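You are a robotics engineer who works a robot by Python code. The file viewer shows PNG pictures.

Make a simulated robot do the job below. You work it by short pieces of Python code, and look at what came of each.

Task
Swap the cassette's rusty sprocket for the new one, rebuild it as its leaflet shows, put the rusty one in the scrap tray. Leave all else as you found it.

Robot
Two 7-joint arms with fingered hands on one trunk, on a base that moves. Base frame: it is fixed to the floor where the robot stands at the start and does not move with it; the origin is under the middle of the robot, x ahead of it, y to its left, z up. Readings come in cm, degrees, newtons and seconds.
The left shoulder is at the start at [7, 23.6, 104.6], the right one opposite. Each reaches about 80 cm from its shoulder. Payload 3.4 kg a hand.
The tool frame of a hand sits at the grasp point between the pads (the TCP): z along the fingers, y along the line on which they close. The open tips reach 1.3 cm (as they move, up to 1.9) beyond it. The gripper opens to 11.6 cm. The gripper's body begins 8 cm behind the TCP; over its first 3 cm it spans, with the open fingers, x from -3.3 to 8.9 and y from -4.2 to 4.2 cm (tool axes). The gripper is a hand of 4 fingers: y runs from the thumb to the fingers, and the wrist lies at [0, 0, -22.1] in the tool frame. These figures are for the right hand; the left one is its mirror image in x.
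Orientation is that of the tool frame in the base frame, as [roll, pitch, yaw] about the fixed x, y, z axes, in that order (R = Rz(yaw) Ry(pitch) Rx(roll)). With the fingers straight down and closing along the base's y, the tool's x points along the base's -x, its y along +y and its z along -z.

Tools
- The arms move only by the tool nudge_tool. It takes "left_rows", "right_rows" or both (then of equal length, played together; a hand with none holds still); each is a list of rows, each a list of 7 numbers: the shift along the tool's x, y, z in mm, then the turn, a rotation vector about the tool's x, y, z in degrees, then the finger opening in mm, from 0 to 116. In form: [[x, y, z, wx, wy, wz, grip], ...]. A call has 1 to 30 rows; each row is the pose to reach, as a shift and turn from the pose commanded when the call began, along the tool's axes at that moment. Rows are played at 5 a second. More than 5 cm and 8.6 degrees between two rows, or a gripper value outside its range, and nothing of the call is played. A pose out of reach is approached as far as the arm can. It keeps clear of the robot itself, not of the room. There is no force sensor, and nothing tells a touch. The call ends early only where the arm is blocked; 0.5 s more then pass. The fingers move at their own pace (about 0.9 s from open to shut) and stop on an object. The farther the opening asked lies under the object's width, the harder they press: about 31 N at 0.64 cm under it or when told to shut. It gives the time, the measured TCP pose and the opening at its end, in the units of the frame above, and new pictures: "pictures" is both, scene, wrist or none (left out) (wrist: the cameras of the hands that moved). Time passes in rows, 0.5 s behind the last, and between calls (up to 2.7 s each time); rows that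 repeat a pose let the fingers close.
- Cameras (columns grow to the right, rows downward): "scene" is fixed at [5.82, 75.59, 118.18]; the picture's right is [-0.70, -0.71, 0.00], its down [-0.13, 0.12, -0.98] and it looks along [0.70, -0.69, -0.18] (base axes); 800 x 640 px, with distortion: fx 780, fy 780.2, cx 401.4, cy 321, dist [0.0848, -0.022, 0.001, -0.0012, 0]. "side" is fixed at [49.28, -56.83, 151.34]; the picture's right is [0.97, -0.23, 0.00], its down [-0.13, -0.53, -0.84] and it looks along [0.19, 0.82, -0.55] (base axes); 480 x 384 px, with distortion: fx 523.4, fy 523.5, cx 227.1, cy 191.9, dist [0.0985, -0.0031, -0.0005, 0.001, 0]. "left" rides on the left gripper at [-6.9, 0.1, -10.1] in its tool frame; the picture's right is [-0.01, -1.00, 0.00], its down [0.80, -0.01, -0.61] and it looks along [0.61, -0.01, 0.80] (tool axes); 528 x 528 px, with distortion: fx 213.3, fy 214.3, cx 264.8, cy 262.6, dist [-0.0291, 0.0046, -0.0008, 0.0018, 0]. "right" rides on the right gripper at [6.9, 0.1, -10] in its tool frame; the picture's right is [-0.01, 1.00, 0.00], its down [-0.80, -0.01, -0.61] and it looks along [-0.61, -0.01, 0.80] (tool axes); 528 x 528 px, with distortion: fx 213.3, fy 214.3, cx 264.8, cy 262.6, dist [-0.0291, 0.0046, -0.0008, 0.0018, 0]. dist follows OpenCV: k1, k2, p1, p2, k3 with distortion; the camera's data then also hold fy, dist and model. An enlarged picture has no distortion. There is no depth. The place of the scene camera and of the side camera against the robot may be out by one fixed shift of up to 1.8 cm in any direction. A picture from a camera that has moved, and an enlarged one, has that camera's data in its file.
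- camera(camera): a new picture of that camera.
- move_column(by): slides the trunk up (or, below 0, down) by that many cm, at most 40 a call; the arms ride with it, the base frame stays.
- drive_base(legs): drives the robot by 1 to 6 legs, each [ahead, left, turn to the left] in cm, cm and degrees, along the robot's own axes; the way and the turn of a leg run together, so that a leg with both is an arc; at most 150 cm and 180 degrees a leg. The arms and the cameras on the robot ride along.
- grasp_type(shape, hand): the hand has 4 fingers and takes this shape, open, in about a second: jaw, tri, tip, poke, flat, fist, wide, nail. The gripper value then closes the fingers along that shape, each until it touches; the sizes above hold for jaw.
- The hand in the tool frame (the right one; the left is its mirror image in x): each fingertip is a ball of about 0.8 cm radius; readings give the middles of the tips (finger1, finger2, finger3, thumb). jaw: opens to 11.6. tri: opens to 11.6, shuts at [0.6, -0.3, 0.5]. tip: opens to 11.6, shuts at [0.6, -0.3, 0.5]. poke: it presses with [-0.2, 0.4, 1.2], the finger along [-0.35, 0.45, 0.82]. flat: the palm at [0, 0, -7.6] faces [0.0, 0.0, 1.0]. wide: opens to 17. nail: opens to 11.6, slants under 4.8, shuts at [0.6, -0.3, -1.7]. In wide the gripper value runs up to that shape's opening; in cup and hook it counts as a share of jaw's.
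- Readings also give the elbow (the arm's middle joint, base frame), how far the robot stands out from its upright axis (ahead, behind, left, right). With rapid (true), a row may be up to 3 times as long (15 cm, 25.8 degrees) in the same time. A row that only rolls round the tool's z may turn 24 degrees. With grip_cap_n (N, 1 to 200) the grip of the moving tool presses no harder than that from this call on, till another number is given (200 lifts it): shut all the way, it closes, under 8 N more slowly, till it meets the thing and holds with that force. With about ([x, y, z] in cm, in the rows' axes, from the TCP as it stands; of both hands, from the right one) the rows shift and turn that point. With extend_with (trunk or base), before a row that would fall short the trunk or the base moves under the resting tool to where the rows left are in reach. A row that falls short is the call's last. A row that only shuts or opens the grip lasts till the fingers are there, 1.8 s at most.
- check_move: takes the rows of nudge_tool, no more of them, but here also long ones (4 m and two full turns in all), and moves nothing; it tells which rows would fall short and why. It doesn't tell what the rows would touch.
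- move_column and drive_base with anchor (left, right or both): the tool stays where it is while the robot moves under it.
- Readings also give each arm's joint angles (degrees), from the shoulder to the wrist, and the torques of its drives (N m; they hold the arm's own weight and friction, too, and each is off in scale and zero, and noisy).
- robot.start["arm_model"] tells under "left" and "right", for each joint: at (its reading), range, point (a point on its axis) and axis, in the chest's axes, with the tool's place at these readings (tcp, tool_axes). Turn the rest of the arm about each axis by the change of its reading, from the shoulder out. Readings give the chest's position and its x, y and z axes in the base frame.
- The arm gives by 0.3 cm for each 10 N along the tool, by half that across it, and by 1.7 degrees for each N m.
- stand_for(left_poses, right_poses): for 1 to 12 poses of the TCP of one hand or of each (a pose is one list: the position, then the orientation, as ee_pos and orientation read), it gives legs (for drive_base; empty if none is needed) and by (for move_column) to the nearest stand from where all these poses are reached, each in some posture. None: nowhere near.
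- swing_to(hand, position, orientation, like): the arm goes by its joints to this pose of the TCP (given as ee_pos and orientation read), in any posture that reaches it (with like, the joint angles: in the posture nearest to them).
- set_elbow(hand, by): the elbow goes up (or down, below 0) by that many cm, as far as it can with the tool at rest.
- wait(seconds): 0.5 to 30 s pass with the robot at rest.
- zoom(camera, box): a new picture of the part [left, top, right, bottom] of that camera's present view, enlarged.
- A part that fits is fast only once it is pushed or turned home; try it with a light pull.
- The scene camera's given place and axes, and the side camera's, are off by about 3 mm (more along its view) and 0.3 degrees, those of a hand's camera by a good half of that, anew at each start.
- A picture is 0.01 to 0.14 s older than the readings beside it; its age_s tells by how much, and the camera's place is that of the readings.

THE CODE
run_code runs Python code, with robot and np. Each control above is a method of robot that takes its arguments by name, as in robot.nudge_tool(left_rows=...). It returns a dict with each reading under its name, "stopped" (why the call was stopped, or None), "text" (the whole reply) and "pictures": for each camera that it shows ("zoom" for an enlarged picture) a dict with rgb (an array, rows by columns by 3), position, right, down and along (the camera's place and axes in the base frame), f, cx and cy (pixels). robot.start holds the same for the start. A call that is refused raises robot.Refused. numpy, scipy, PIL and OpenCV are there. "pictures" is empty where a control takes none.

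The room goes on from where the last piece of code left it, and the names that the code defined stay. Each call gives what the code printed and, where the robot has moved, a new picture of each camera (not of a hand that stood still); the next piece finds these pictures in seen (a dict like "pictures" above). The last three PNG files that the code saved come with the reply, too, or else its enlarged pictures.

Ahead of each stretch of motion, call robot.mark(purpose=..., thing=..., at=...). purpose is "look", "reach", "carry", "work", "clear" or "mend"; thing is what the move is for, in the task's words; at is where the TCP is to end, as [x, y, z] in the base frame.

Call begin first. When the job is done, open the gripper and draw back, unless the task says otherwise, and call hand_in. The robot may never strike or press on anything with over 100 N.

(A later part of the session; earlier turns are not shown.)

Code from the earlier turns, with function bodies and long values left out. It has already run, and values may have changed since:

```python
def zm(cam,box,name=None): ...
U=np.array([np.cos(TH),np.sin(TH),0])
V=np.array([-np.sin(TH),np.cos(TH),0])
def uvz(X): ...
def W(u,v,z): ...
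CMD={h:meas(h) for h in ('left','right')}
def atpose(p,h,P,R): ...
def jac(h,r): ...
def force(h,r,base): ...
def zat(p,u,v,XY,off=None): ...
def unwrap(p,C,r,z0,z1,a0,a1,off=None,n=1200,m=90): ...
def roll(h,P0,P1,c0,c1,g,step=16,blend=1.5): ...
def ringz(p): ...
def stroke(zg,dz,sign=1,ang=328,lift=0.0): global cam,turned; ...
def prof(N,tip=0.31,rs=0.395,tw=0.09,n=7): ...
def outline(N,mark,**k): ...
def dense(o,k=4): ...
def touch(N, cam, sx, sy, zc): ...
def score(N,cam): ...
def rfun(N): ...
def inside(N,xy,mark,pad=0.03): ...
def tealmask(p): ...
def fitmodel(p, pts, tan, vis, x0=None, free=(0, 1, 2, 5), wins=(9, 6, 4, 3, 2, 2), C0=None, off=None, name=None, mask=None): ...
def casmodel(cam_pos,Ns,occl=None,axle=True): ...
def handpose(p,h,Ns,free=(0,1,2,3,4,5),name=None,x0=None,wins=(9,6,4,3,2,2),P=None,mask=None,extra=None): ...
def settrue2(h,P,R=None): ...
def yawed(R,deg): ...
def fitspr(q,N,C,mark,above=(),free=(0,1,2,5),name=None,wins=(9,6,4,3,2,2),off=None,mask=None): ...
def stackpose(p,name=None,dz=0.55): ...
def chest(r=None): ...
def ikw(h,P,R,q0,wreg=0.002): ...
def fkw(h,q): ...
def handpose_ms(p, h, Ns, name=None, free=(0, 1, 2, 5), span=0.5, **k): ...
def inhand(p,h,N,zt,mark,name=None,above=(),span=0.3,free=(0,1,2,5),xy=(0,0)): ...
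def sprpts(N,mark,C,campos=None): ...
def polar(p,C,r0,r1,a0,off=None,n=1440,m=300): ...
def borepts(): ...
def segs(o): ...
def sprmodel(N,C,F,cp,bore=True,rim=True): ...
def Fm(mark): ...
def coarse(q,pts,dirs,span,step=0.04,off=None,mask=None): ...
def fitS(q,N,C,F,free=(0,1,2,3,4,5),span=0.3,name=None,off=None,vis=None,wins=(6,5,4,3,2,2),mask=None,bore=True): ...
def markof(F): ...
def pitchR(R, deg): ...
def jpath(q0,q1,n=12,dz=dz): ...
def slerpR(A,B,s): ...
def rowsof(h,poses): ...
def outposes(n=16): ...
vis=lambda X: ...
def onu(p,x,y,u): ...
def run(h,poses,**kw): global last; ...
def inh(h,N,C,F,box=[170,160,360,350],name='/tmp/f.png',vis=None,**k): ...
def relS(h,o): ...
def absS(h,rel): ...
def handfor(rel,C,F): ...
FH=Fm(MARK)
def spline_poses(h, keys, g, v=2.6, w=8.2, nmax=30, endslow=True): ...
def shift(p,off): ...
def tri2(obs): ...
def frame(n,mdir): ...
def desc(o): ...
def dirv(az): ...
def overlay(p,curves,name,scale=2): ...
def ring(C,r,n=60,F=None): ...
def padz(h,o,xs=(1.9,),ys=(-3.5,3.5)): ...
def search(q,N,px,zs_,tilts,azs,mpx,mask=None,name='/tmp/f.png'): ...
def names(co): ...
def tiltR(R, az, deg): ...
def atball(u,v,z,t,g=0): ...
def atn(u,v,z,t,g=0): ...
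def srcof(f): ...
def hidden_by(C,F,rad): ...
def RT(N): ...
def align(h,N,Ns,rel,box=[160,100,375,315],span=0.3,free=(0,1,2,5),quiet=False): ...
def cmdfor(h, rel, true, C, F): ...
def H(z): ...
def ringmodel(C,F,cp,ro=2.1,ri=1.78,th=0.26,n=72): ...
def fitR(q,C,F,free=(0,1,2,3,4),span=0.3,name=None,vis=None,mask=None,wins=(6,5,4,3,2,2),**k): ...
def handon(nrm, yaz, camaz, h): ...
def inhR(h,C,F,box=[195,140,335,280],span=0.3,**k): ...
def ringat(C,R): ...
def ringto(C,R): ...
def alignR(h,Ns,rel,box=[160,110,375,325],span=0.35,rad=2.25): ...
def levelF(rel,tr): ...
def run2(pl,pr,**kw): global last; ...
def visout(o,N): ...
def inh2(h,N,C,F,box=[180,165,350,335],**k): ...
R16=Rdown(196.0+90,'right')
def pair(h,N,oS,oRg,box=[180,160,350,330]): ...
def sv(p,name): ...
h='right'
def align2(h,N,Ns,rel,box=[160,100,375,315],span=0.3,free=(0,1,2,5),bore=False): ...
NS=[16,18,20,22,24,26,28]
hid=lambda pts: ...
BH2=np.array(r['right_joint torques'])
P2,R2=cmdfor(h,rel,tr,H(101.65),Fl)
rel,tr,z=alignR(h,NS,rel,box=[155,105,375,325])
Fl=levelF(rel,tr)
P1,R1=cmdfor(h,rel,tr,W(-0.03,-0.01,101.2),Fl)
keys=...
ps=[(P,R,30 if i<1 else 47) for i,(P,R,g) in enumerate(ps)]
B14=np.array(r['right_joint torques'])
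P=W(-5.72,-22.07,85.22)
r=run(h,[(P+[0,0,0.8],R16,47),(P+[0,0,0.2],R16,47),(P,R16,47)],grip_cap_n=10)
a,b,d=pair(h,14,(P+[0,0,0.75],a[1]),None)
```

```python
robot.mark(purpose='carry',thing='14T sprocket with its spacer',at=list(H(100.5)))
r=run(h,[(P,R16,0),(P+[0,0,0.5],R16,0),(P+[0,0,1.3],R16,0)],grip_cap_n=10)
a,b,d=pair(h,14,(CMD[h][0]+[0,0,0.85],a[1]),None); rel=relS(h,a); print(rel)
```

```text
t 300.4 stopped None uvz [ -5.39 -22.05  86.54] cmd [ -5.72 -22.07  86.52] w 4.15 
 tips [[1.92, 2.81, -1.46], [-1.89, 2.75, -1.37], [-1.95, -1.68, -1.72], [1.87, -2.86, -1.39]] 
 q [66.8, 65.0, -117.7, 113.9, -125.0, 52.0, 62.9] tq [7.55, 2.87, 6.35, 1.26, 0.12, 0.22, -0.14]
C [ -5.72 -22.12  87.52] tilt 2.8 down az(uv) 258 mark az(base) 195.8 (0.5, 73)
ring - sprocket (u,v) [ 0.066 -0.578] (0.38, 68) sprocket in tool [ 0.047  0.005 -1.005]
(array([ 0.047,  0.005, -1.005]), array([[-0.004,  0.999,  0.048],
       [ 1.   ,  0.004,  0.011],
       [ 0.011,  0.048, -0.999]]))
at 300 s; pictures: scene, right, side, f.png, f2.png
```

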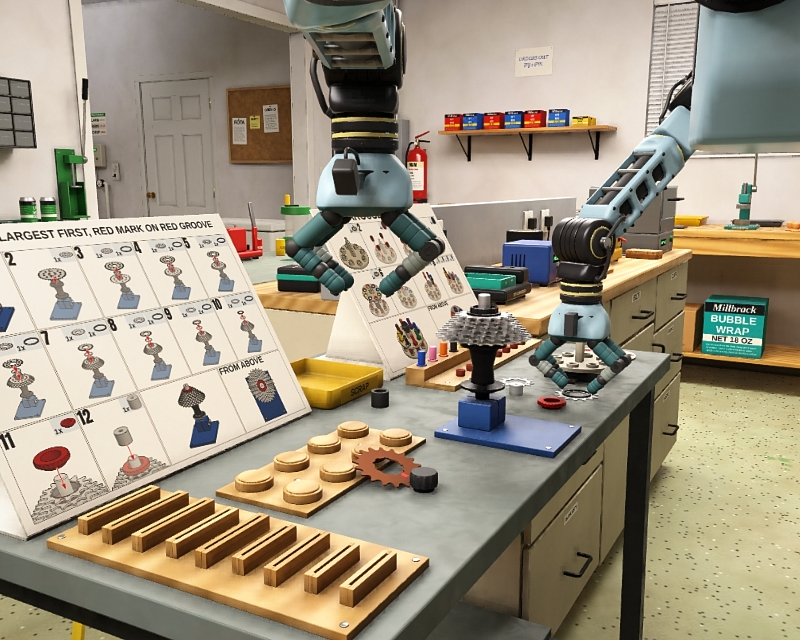

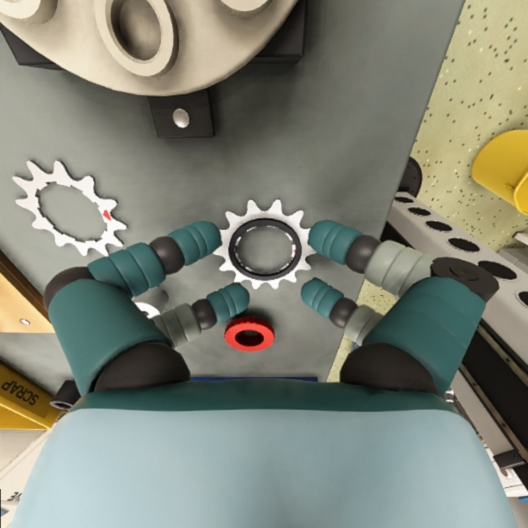

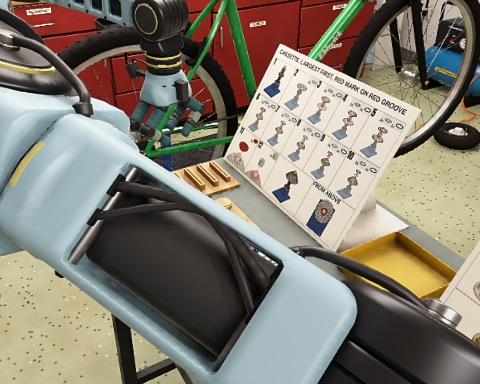

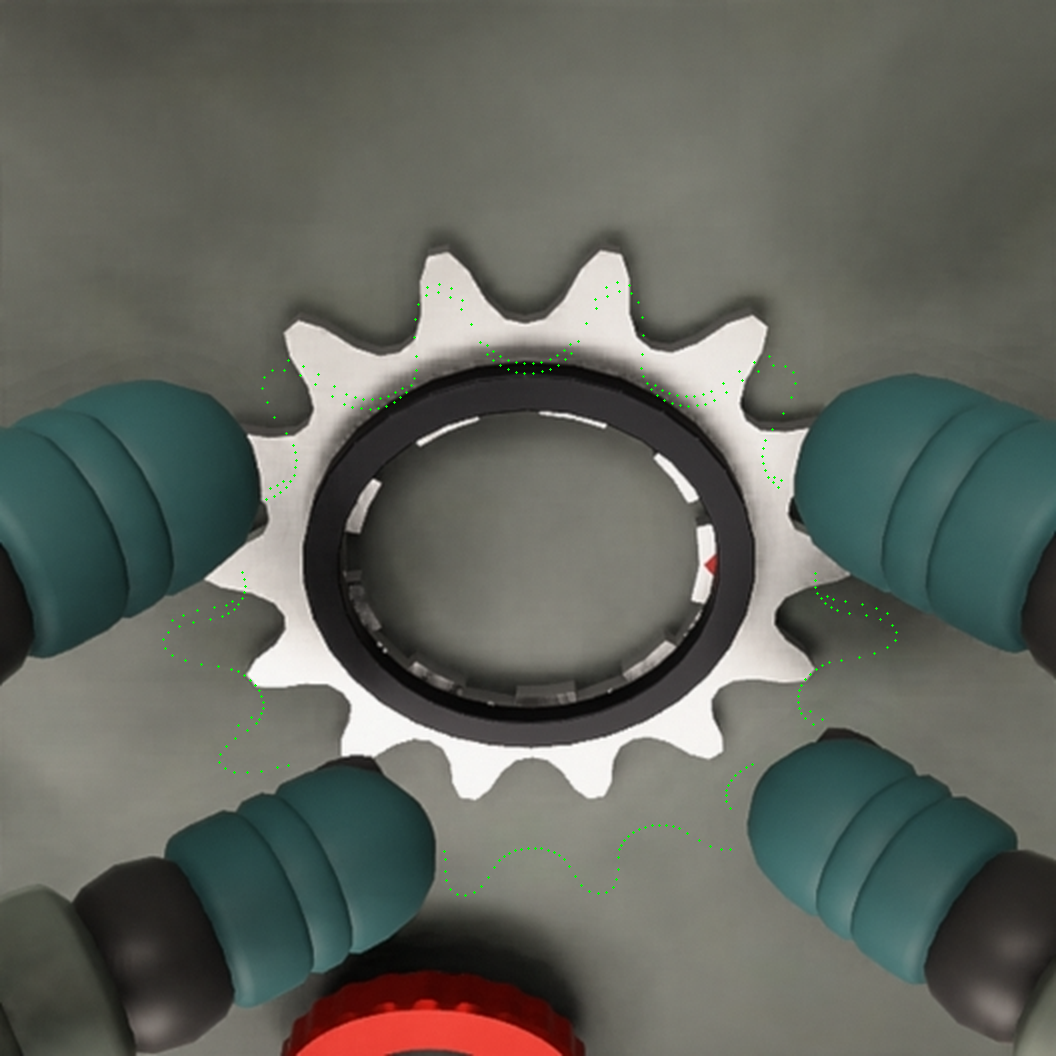

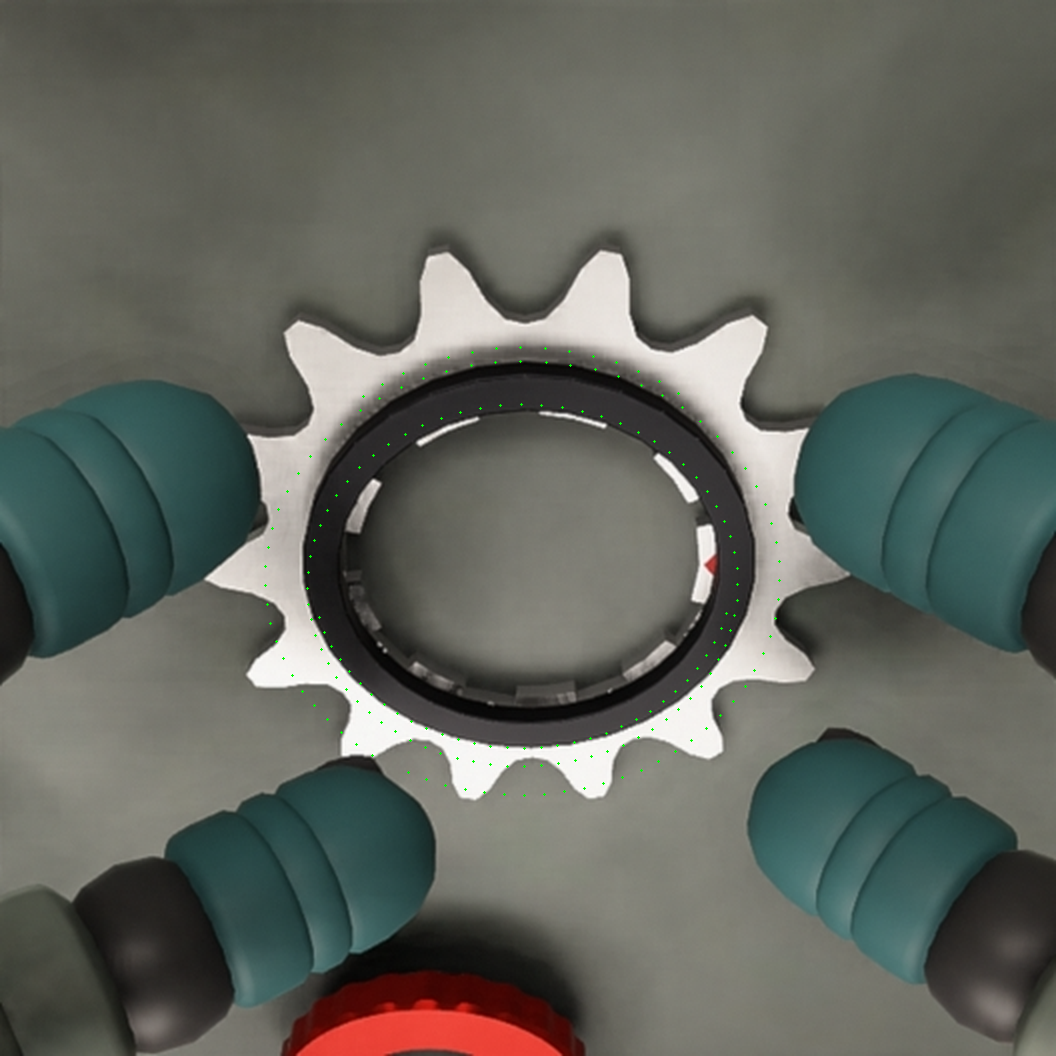

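```python
robot.mark(purpose='mend',thing='14T sprocket with its spacer',at=list(W(-5.72,-22.1,85.5)))
a,b,d=pair(h,14,(W(-5.74,-22.1,86.22),Fm(196.4)),None)
c=uvz(a[0]); P=W(c[0],c[1],85.58)
P0=CMD[h][0]
r=run(h,[(P0,R16,51),(P+[0,0,0.4],R16,51),(P,R16,51)],grip_cap_n=10)
print(force(h,r,B14))
a,b,d=pair(h,14,(P+[0,0,0.45],a[1]),None)
p=zm('scene',[535,360,625,420],'/tmp/a.png')
```

```text
C [ -5.71 -22.03  86.27] tilt 0.4 down az(uv) 115 mark az(base) 196.1 (0.44, 274)
ring - sprocket (u,v) [ 0.    -0.013] (0.26, 185) sprocket in tool [-0.04  -0.015  0.254]
t 303.4 stopped None uvz [ -5.43 -22.01  85.79] cmd [ -5.71 -22.03  85.58] w 5.11 
 tips [[1.77, 3.12, -1.24], [-1.94, 3.07, -1.14], [-1.84, -3.13, -1.21], [1.91, -3.11, -1.27]] 
 q [65.7, 63.9, -117.7, 112.6, -125.6, 51.3, 63.4] tq [5.68, 1.76, 5.62, 1.02, 0.1, -0.16, -0.04]
[-0.12  1.3  -3.71  0.07 -0.03 -0.01]
C [ -5.64 -22.08  86.05] tilt 0.4 down az(uv) 118 mark az(base) 196.1 (0.49, 324)
ring - sprocket (u,v) [-0.002 -0.013] (0.27, 188) sprocket in tool [ 0.047 -0.07  -0.465]
at 303 s; pictures: scene, right, side, f.png, f2.png, a.png
```

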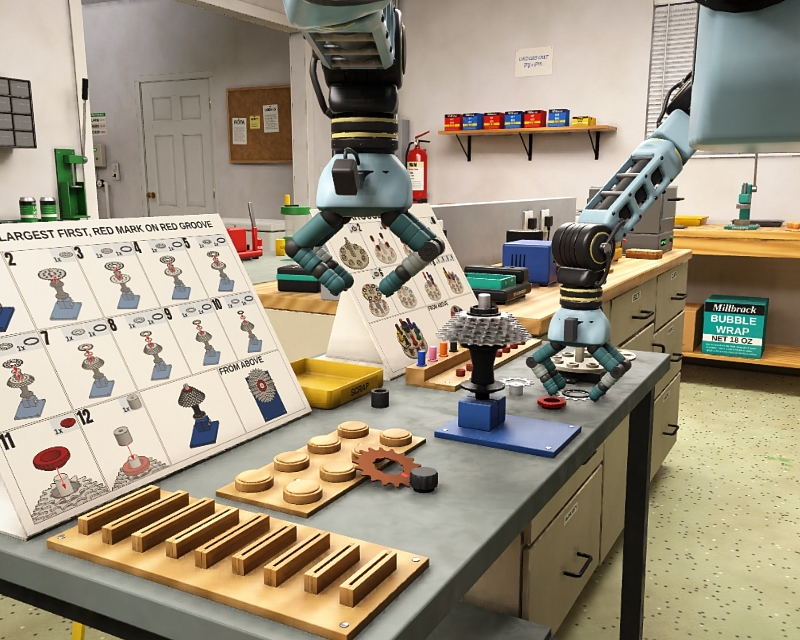

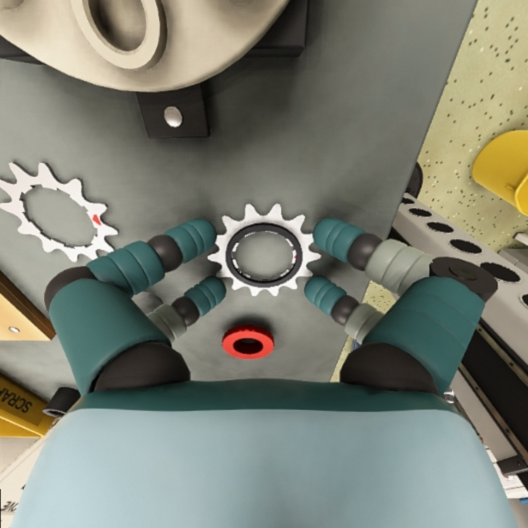

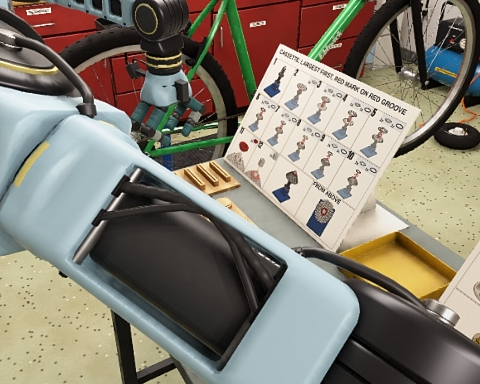

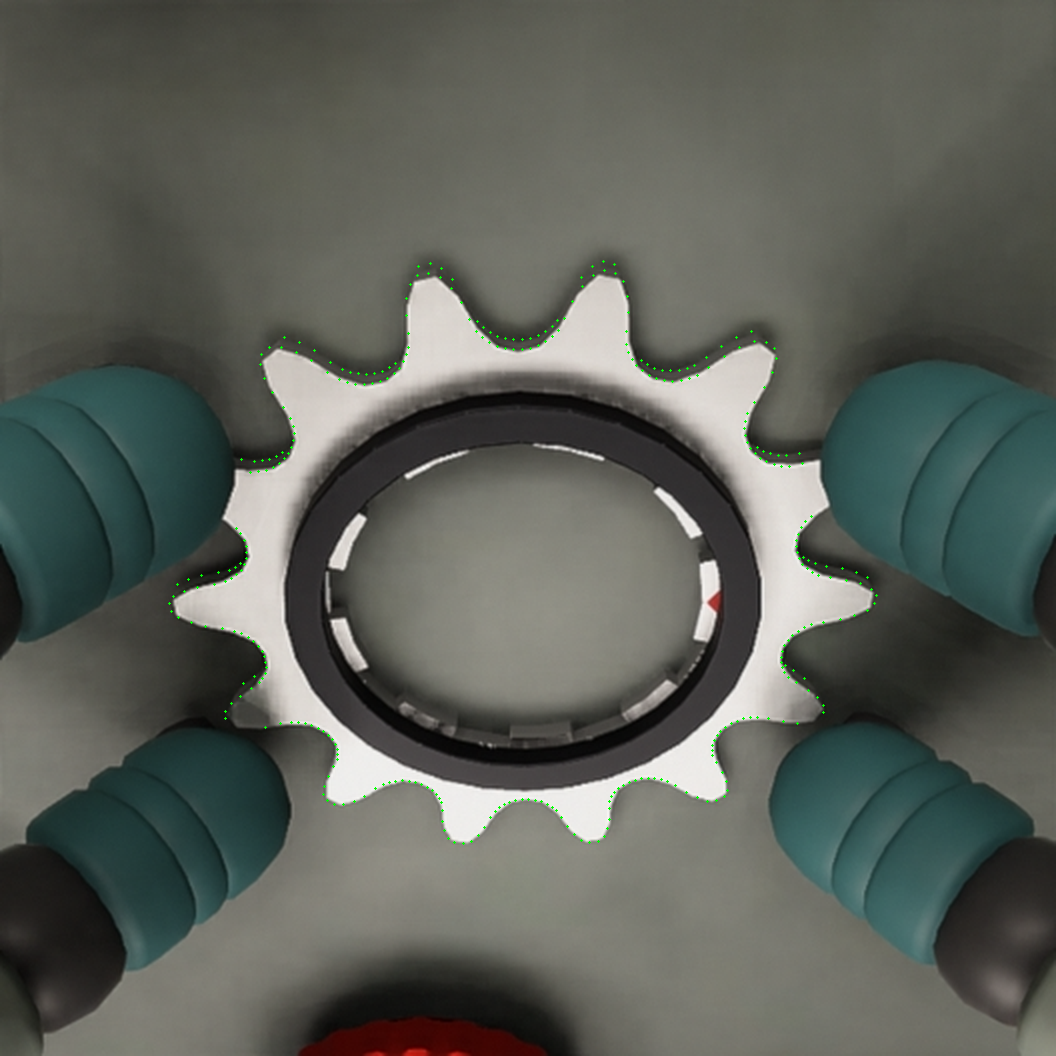

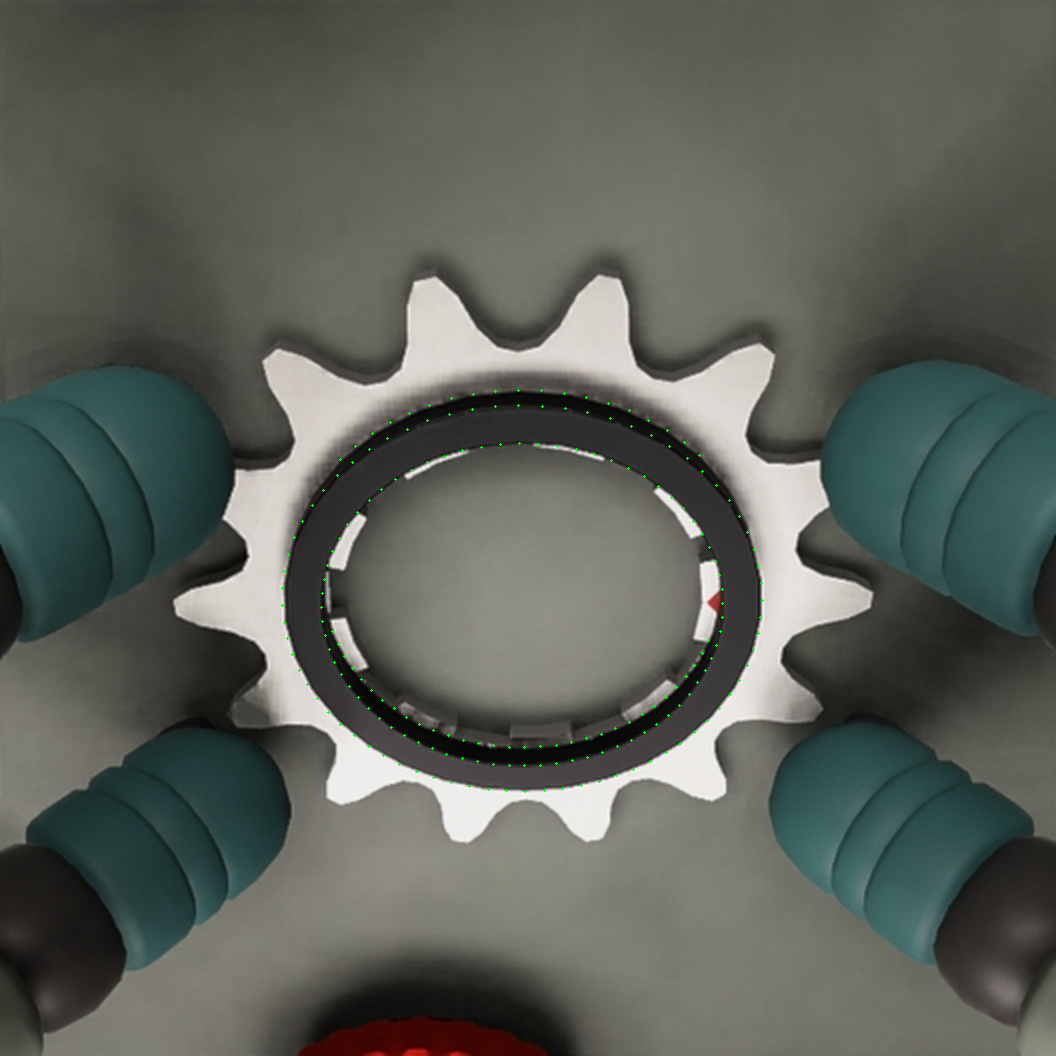

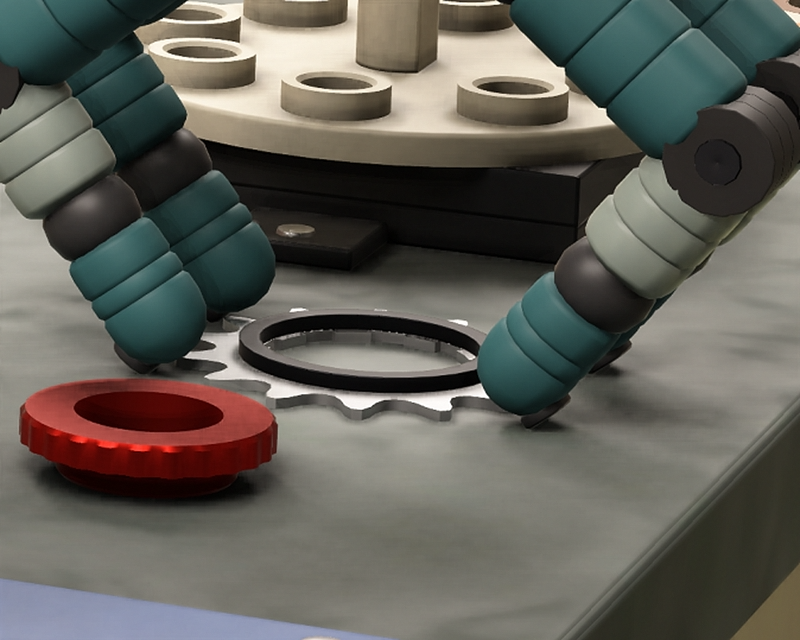

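```python
P=P+0.04*U-[0,0,0.33]
r=run(h,[(P,R16,0)],grip_cap_n=10)
print(force(h,r,B14))
a,b,d=pair(h,14,(P+[0,0,0.8],a[1]),None)
p=zm('scene',[535,360,625,420],'/tmp/a.png')
```

```text
t 304.2 stopped None uvz [ -5.49 -22.03  85.54] cmd [ -5.67 -22.03  85.25] w 4.52 
 tips [[1.89, 2.78, -1.49], [-1.9, 2.84, -1.46], [-1.91, -2.74, -1.43], [1.9, -2.78, -1.38]] 
 q [65.4, 63.6, -117.7, 111.9, -125.4, 50.8, 63.2] tq [5.67, 3.0, 5.14, 0.4, -0.15, -0.11, -0.07]
[ 0.92  0.12 -5.52  0.18 -0.06  0.01]
C [ -5.66 -22.04  85.98] tilt 0.4 down az(uv) 115 mark az(base) 195.6 (0.49, 287)
ring - sprocket (u,v) [0.011 0.012] (0.25, 187) sprocket in tool [ 0.01  -0.013 -0.733]
at 304 s; pictures: scene, right, side, f.png, f2.png, a.png
```

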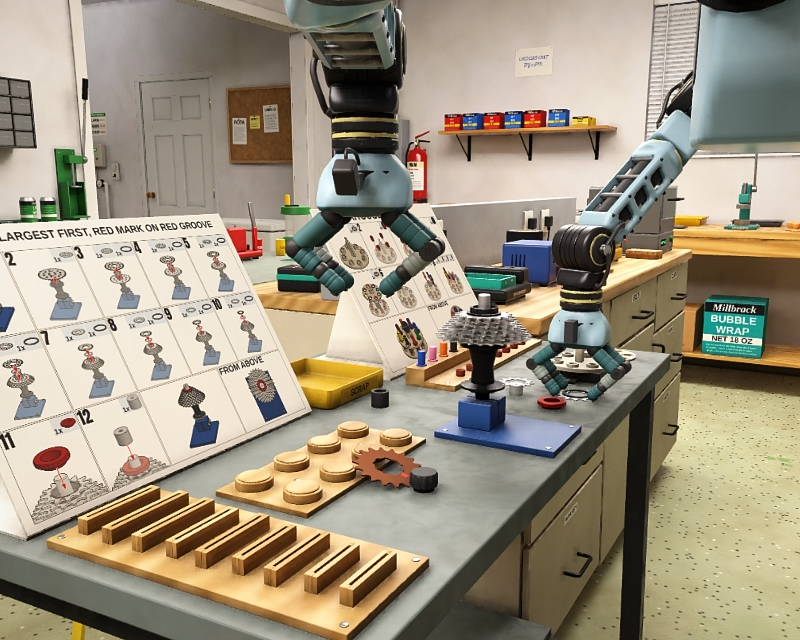

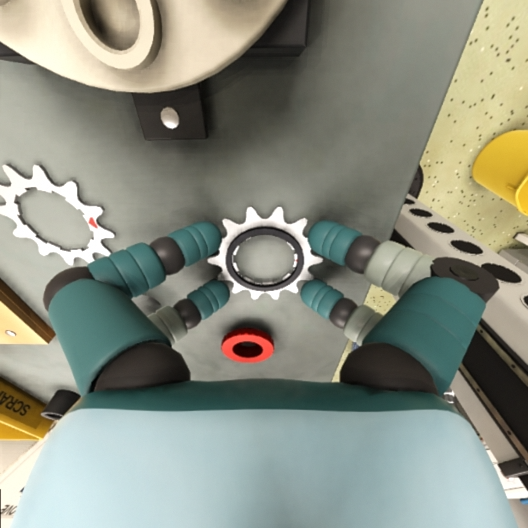

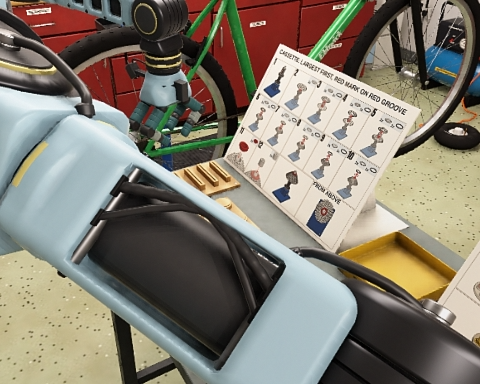

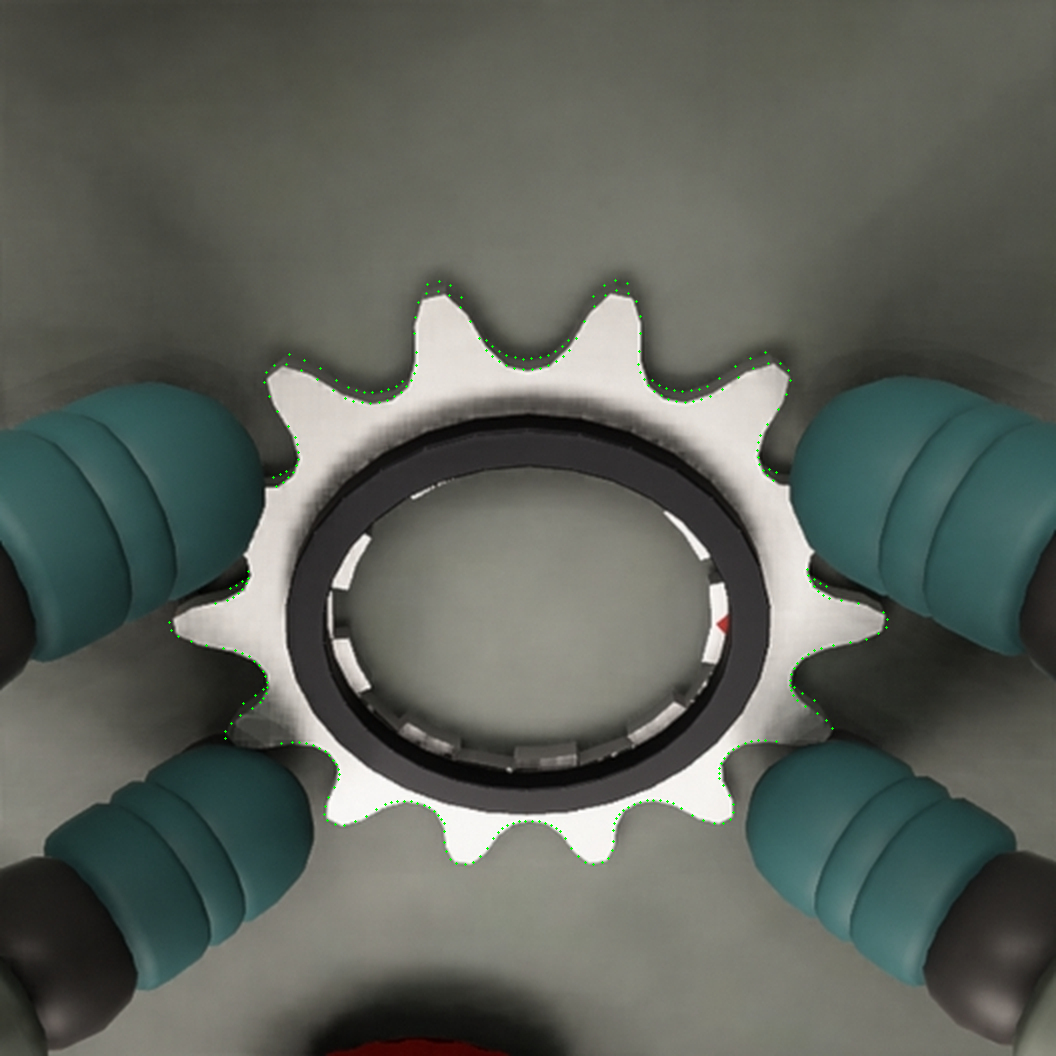

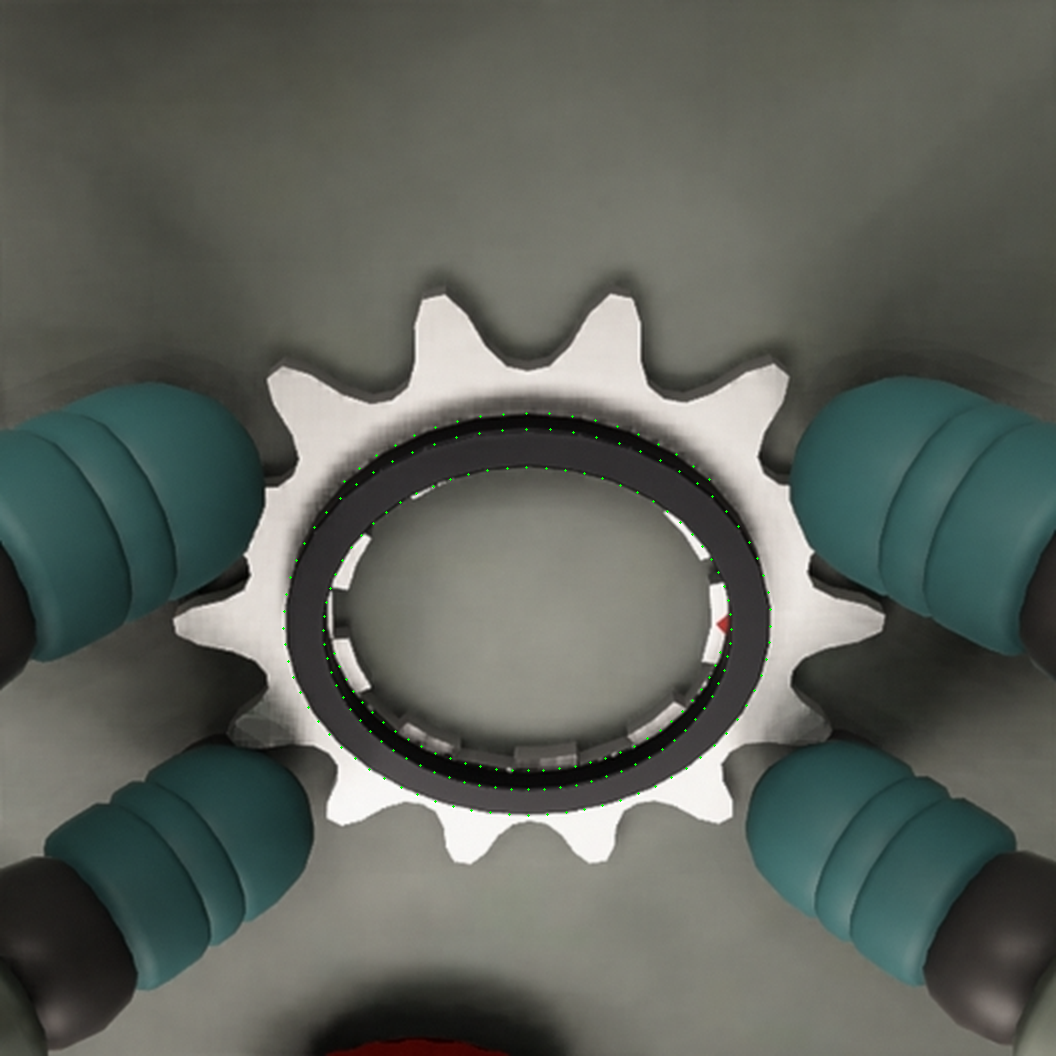

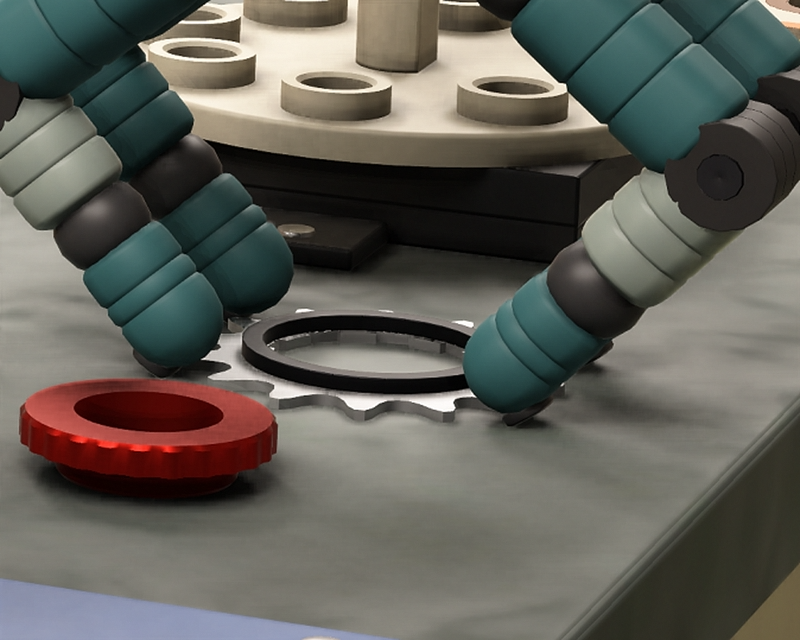

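```python
robot.mark(purpose='carry',thing='14T sprocket with its spacer',at=list(H(100.5)))
r=run(h,[(P+[0,0,0.5],R16,0),(P+[0,0,1.2],R16,0)],grip_cap_n=10)
a,b,d=pair(h,14,(CMD[h][0]+[0,0,0.75],a[1]),None); rel=relS(h,a); print(rel)
p=zm('scene',[535,360,625,420],'/tmp/a.png')
```

```text
t 305.2 stopped None uvz [ -5.49 -22.21  86.34] cmd [ -5.67 -22.03  86.45] w 4.5 
 tips [[1.89, 2.78, -1.49], [-1.9, 2.84, -1.46], [-1.91, -2.74, -1.43], [1.9, -2.86, -1.52]] 
 q [66.2, 65.0, -117.3, 113.8, -125.3, 52.0, 63.0] tq [7.41, 3.05, 6.55, 1.05, 0.09, 0.2, -0.14]
C [ -5.67 -22.04  87.19] tilt 0.5 down az(uv) 126 mark az(base) 195.7 (0.49, 278)
ring - sprocket (u,v) [0.014 0.012] (0.26, 190) sprocket in tool [ 0.01  -0.004 -0.738]
(array([ 0.01 , -0.004, -0.738]), array([[-0.005,  1.   , -0.007],
       [ 1.   ,  0.005,  0.005],
       [ 0.005, -0.007, -1.   ]]))
at 305 s; pictures: scene, right, side, f.png, f2.png, a.png
```

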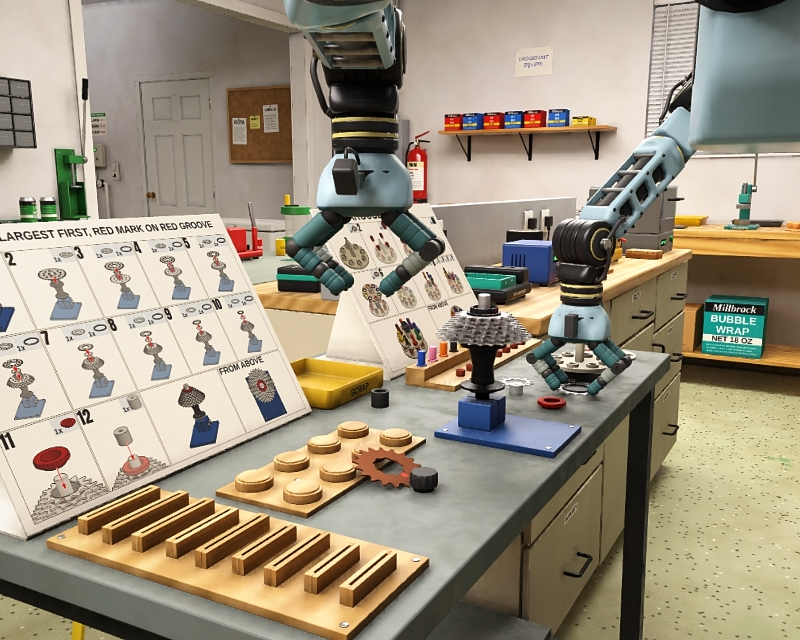

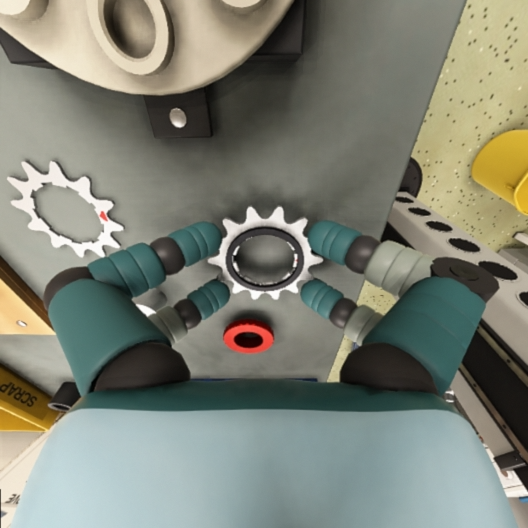

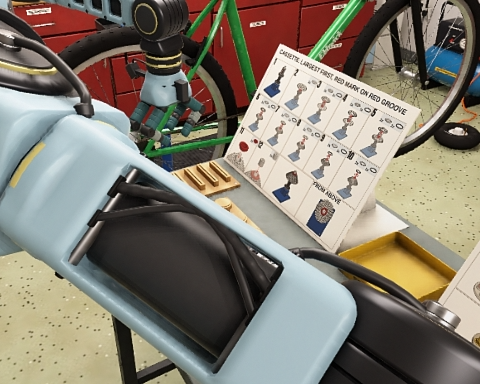

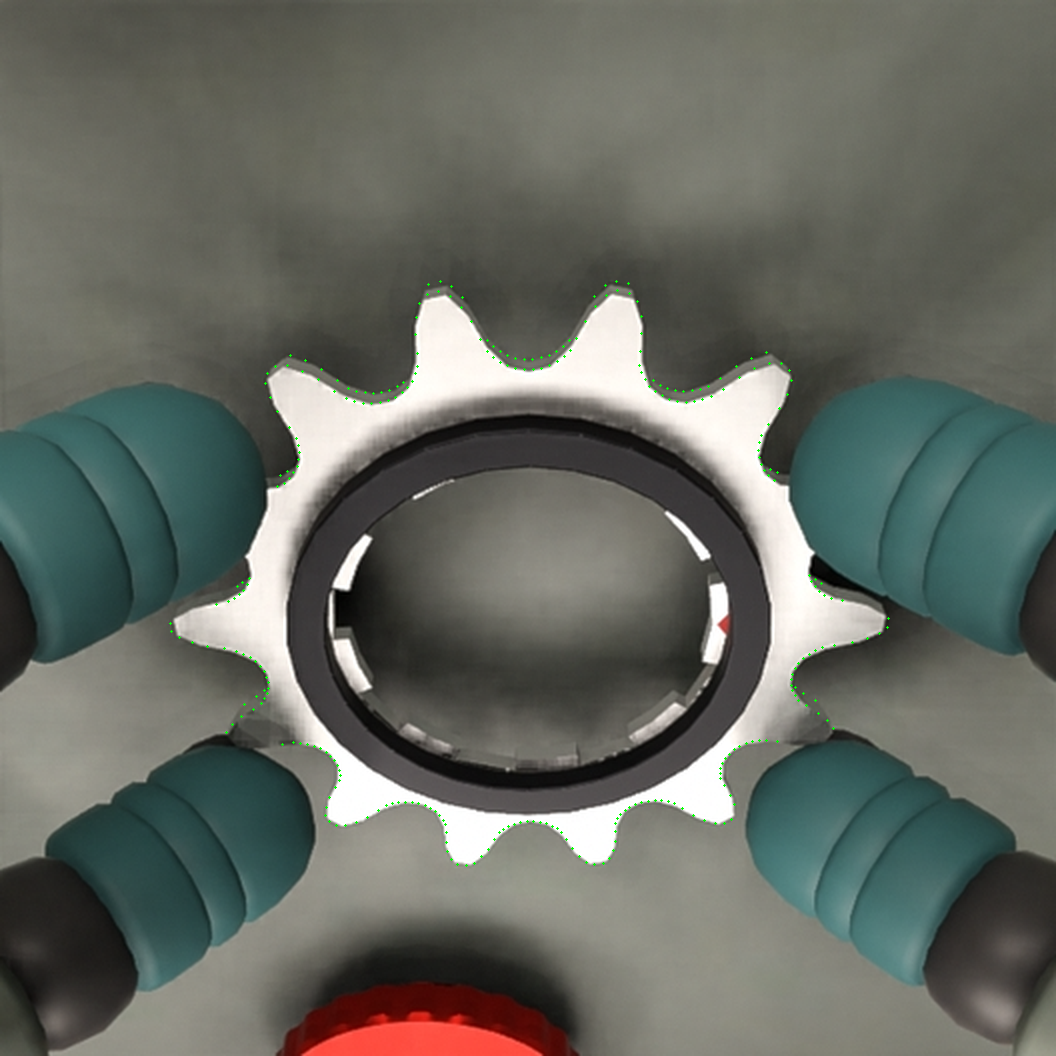

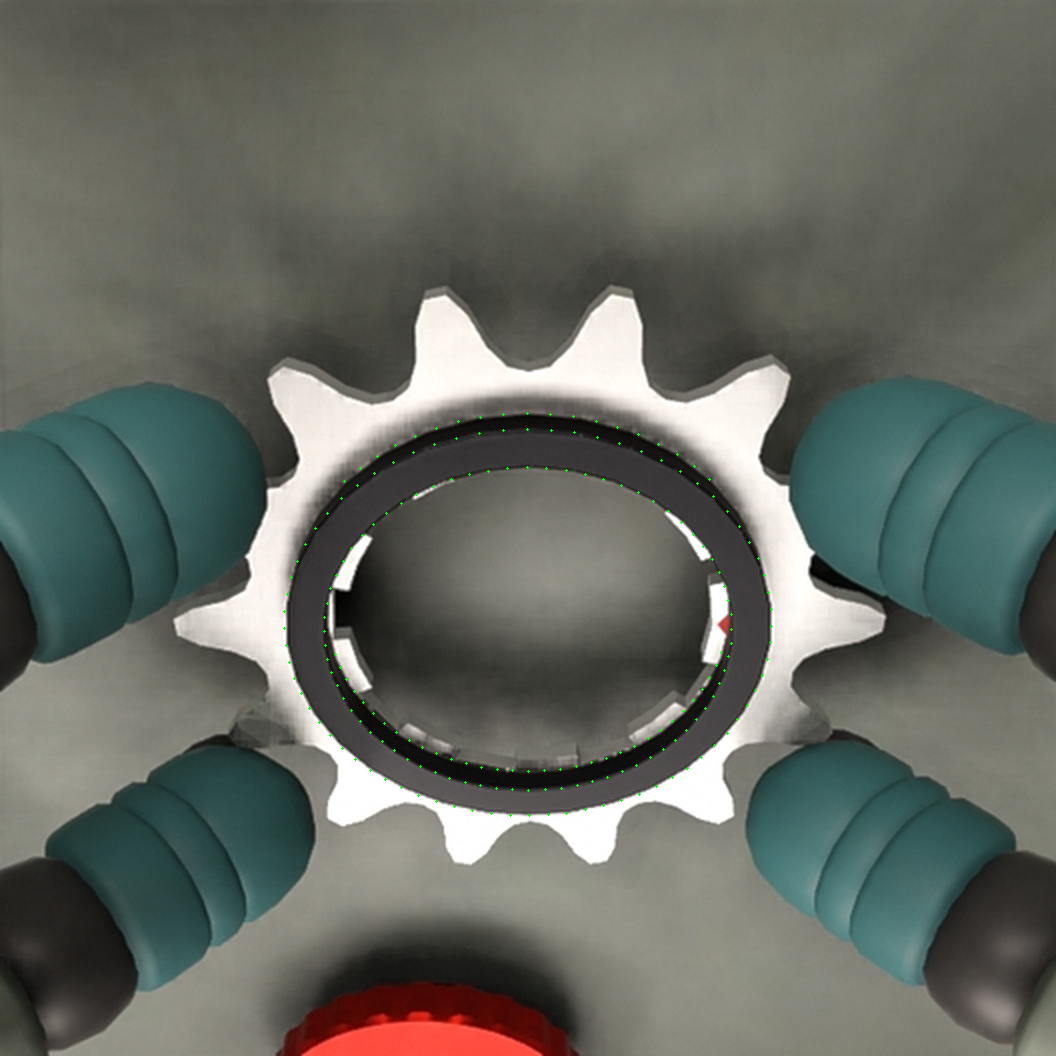

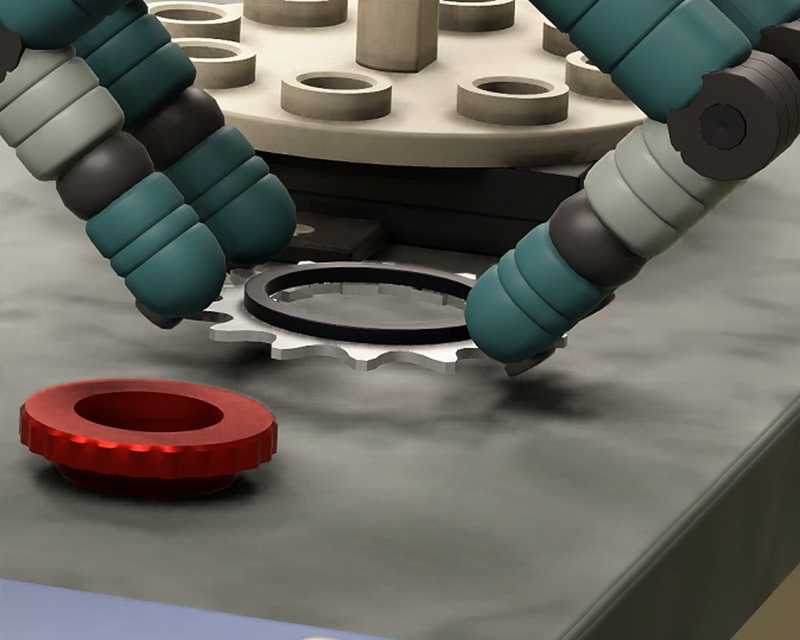

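```python
Pe,Re=handfor(rel,H(104.2),FH)
keys=[(W(-5.2,-20.2,93),Re),(W(-3.4,-12.5,101.6),Re),(W(-1.3,-4.5,104.0),Re),(Pe,Re)]
ps=spline_poses(h,keys,0,v=2.8)
print(np.round([uvz(p[0]) for p in ps],2))
r=run(h,ps)
rel,tr,z=align2(h,14,NS,rel)
def ringoff(h,N,rel):
    z2=robot.zoom(camera=h,box=[195,180,335,320])['pictures']['zoom']; q2=atpose(z2,h,*CMD[h]); C,F=absS(h,rel); n=F[:,2]
    b=fitR(q2,C+0.26*n,F,free=(0,1),span=0.3,ri=1.76); d=b[0]-C; d=d-n*(d@n); print('ring - sprocket',np.round([d@U,d@V],3),b[2:]); return d
d=ringoff(h,14,rel)
```

```text
[[ -5.51 -21.45  89.11]
 [ -5.32 -20.7   91.72]
 [ -5.06 -19.62  94.21]
 [ -4.73 -18.17  96.49]
 [ -4.33 -16.42  98.53]
 [ -3.86 -14.4  100.3 ]
 [ -3.32 -12.18 101.79]
 [ -2.72  -9.79 102.94]
 [ -2.06  -7.26 103.7 ]
 [ -1.34  -4.65 104.  ]
 [ -0.7   -2.39 103.85]
 [ -0.28  -0.92 103.63]
 [ -0.01   0.01 103.46]]
t 308.8 stopped None uvz [  0.22  -0.28 103.69] cmd [ -0.01   0.01 103.46] w 4.52 
 tips [[1.89, 2.78, -1.49], [-1.9, 2.84, -1.46], [-1.91, -2.74, -1.43], [1.9, -2.86, -1.52]] 
 q [82.4, 31.4, -100.5, 114.7, -101.9, 79.0, 84.1] tq [10.17, 0.44, 8.11, -0.62, 0.05, 0.07, -0.18]
true [ 65.808   0.886 103.478] d [ 0.019 -0.026  0.016] rot [ 0.   -0.   -0.41] res 0.49 1182
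rel [ 0.001 -0.017 -0.727] [-0.007  0.003 -1.   ] (0.49, 312)
part true uvz [  0.02  -0.02 104.21] mark err -0.38 tilt [0.12 0.02]
ring - sprocket [0.104 0.042] (0.26, 186)
at 309 s; pictures: scene, right, side, f.png, f2.png
```

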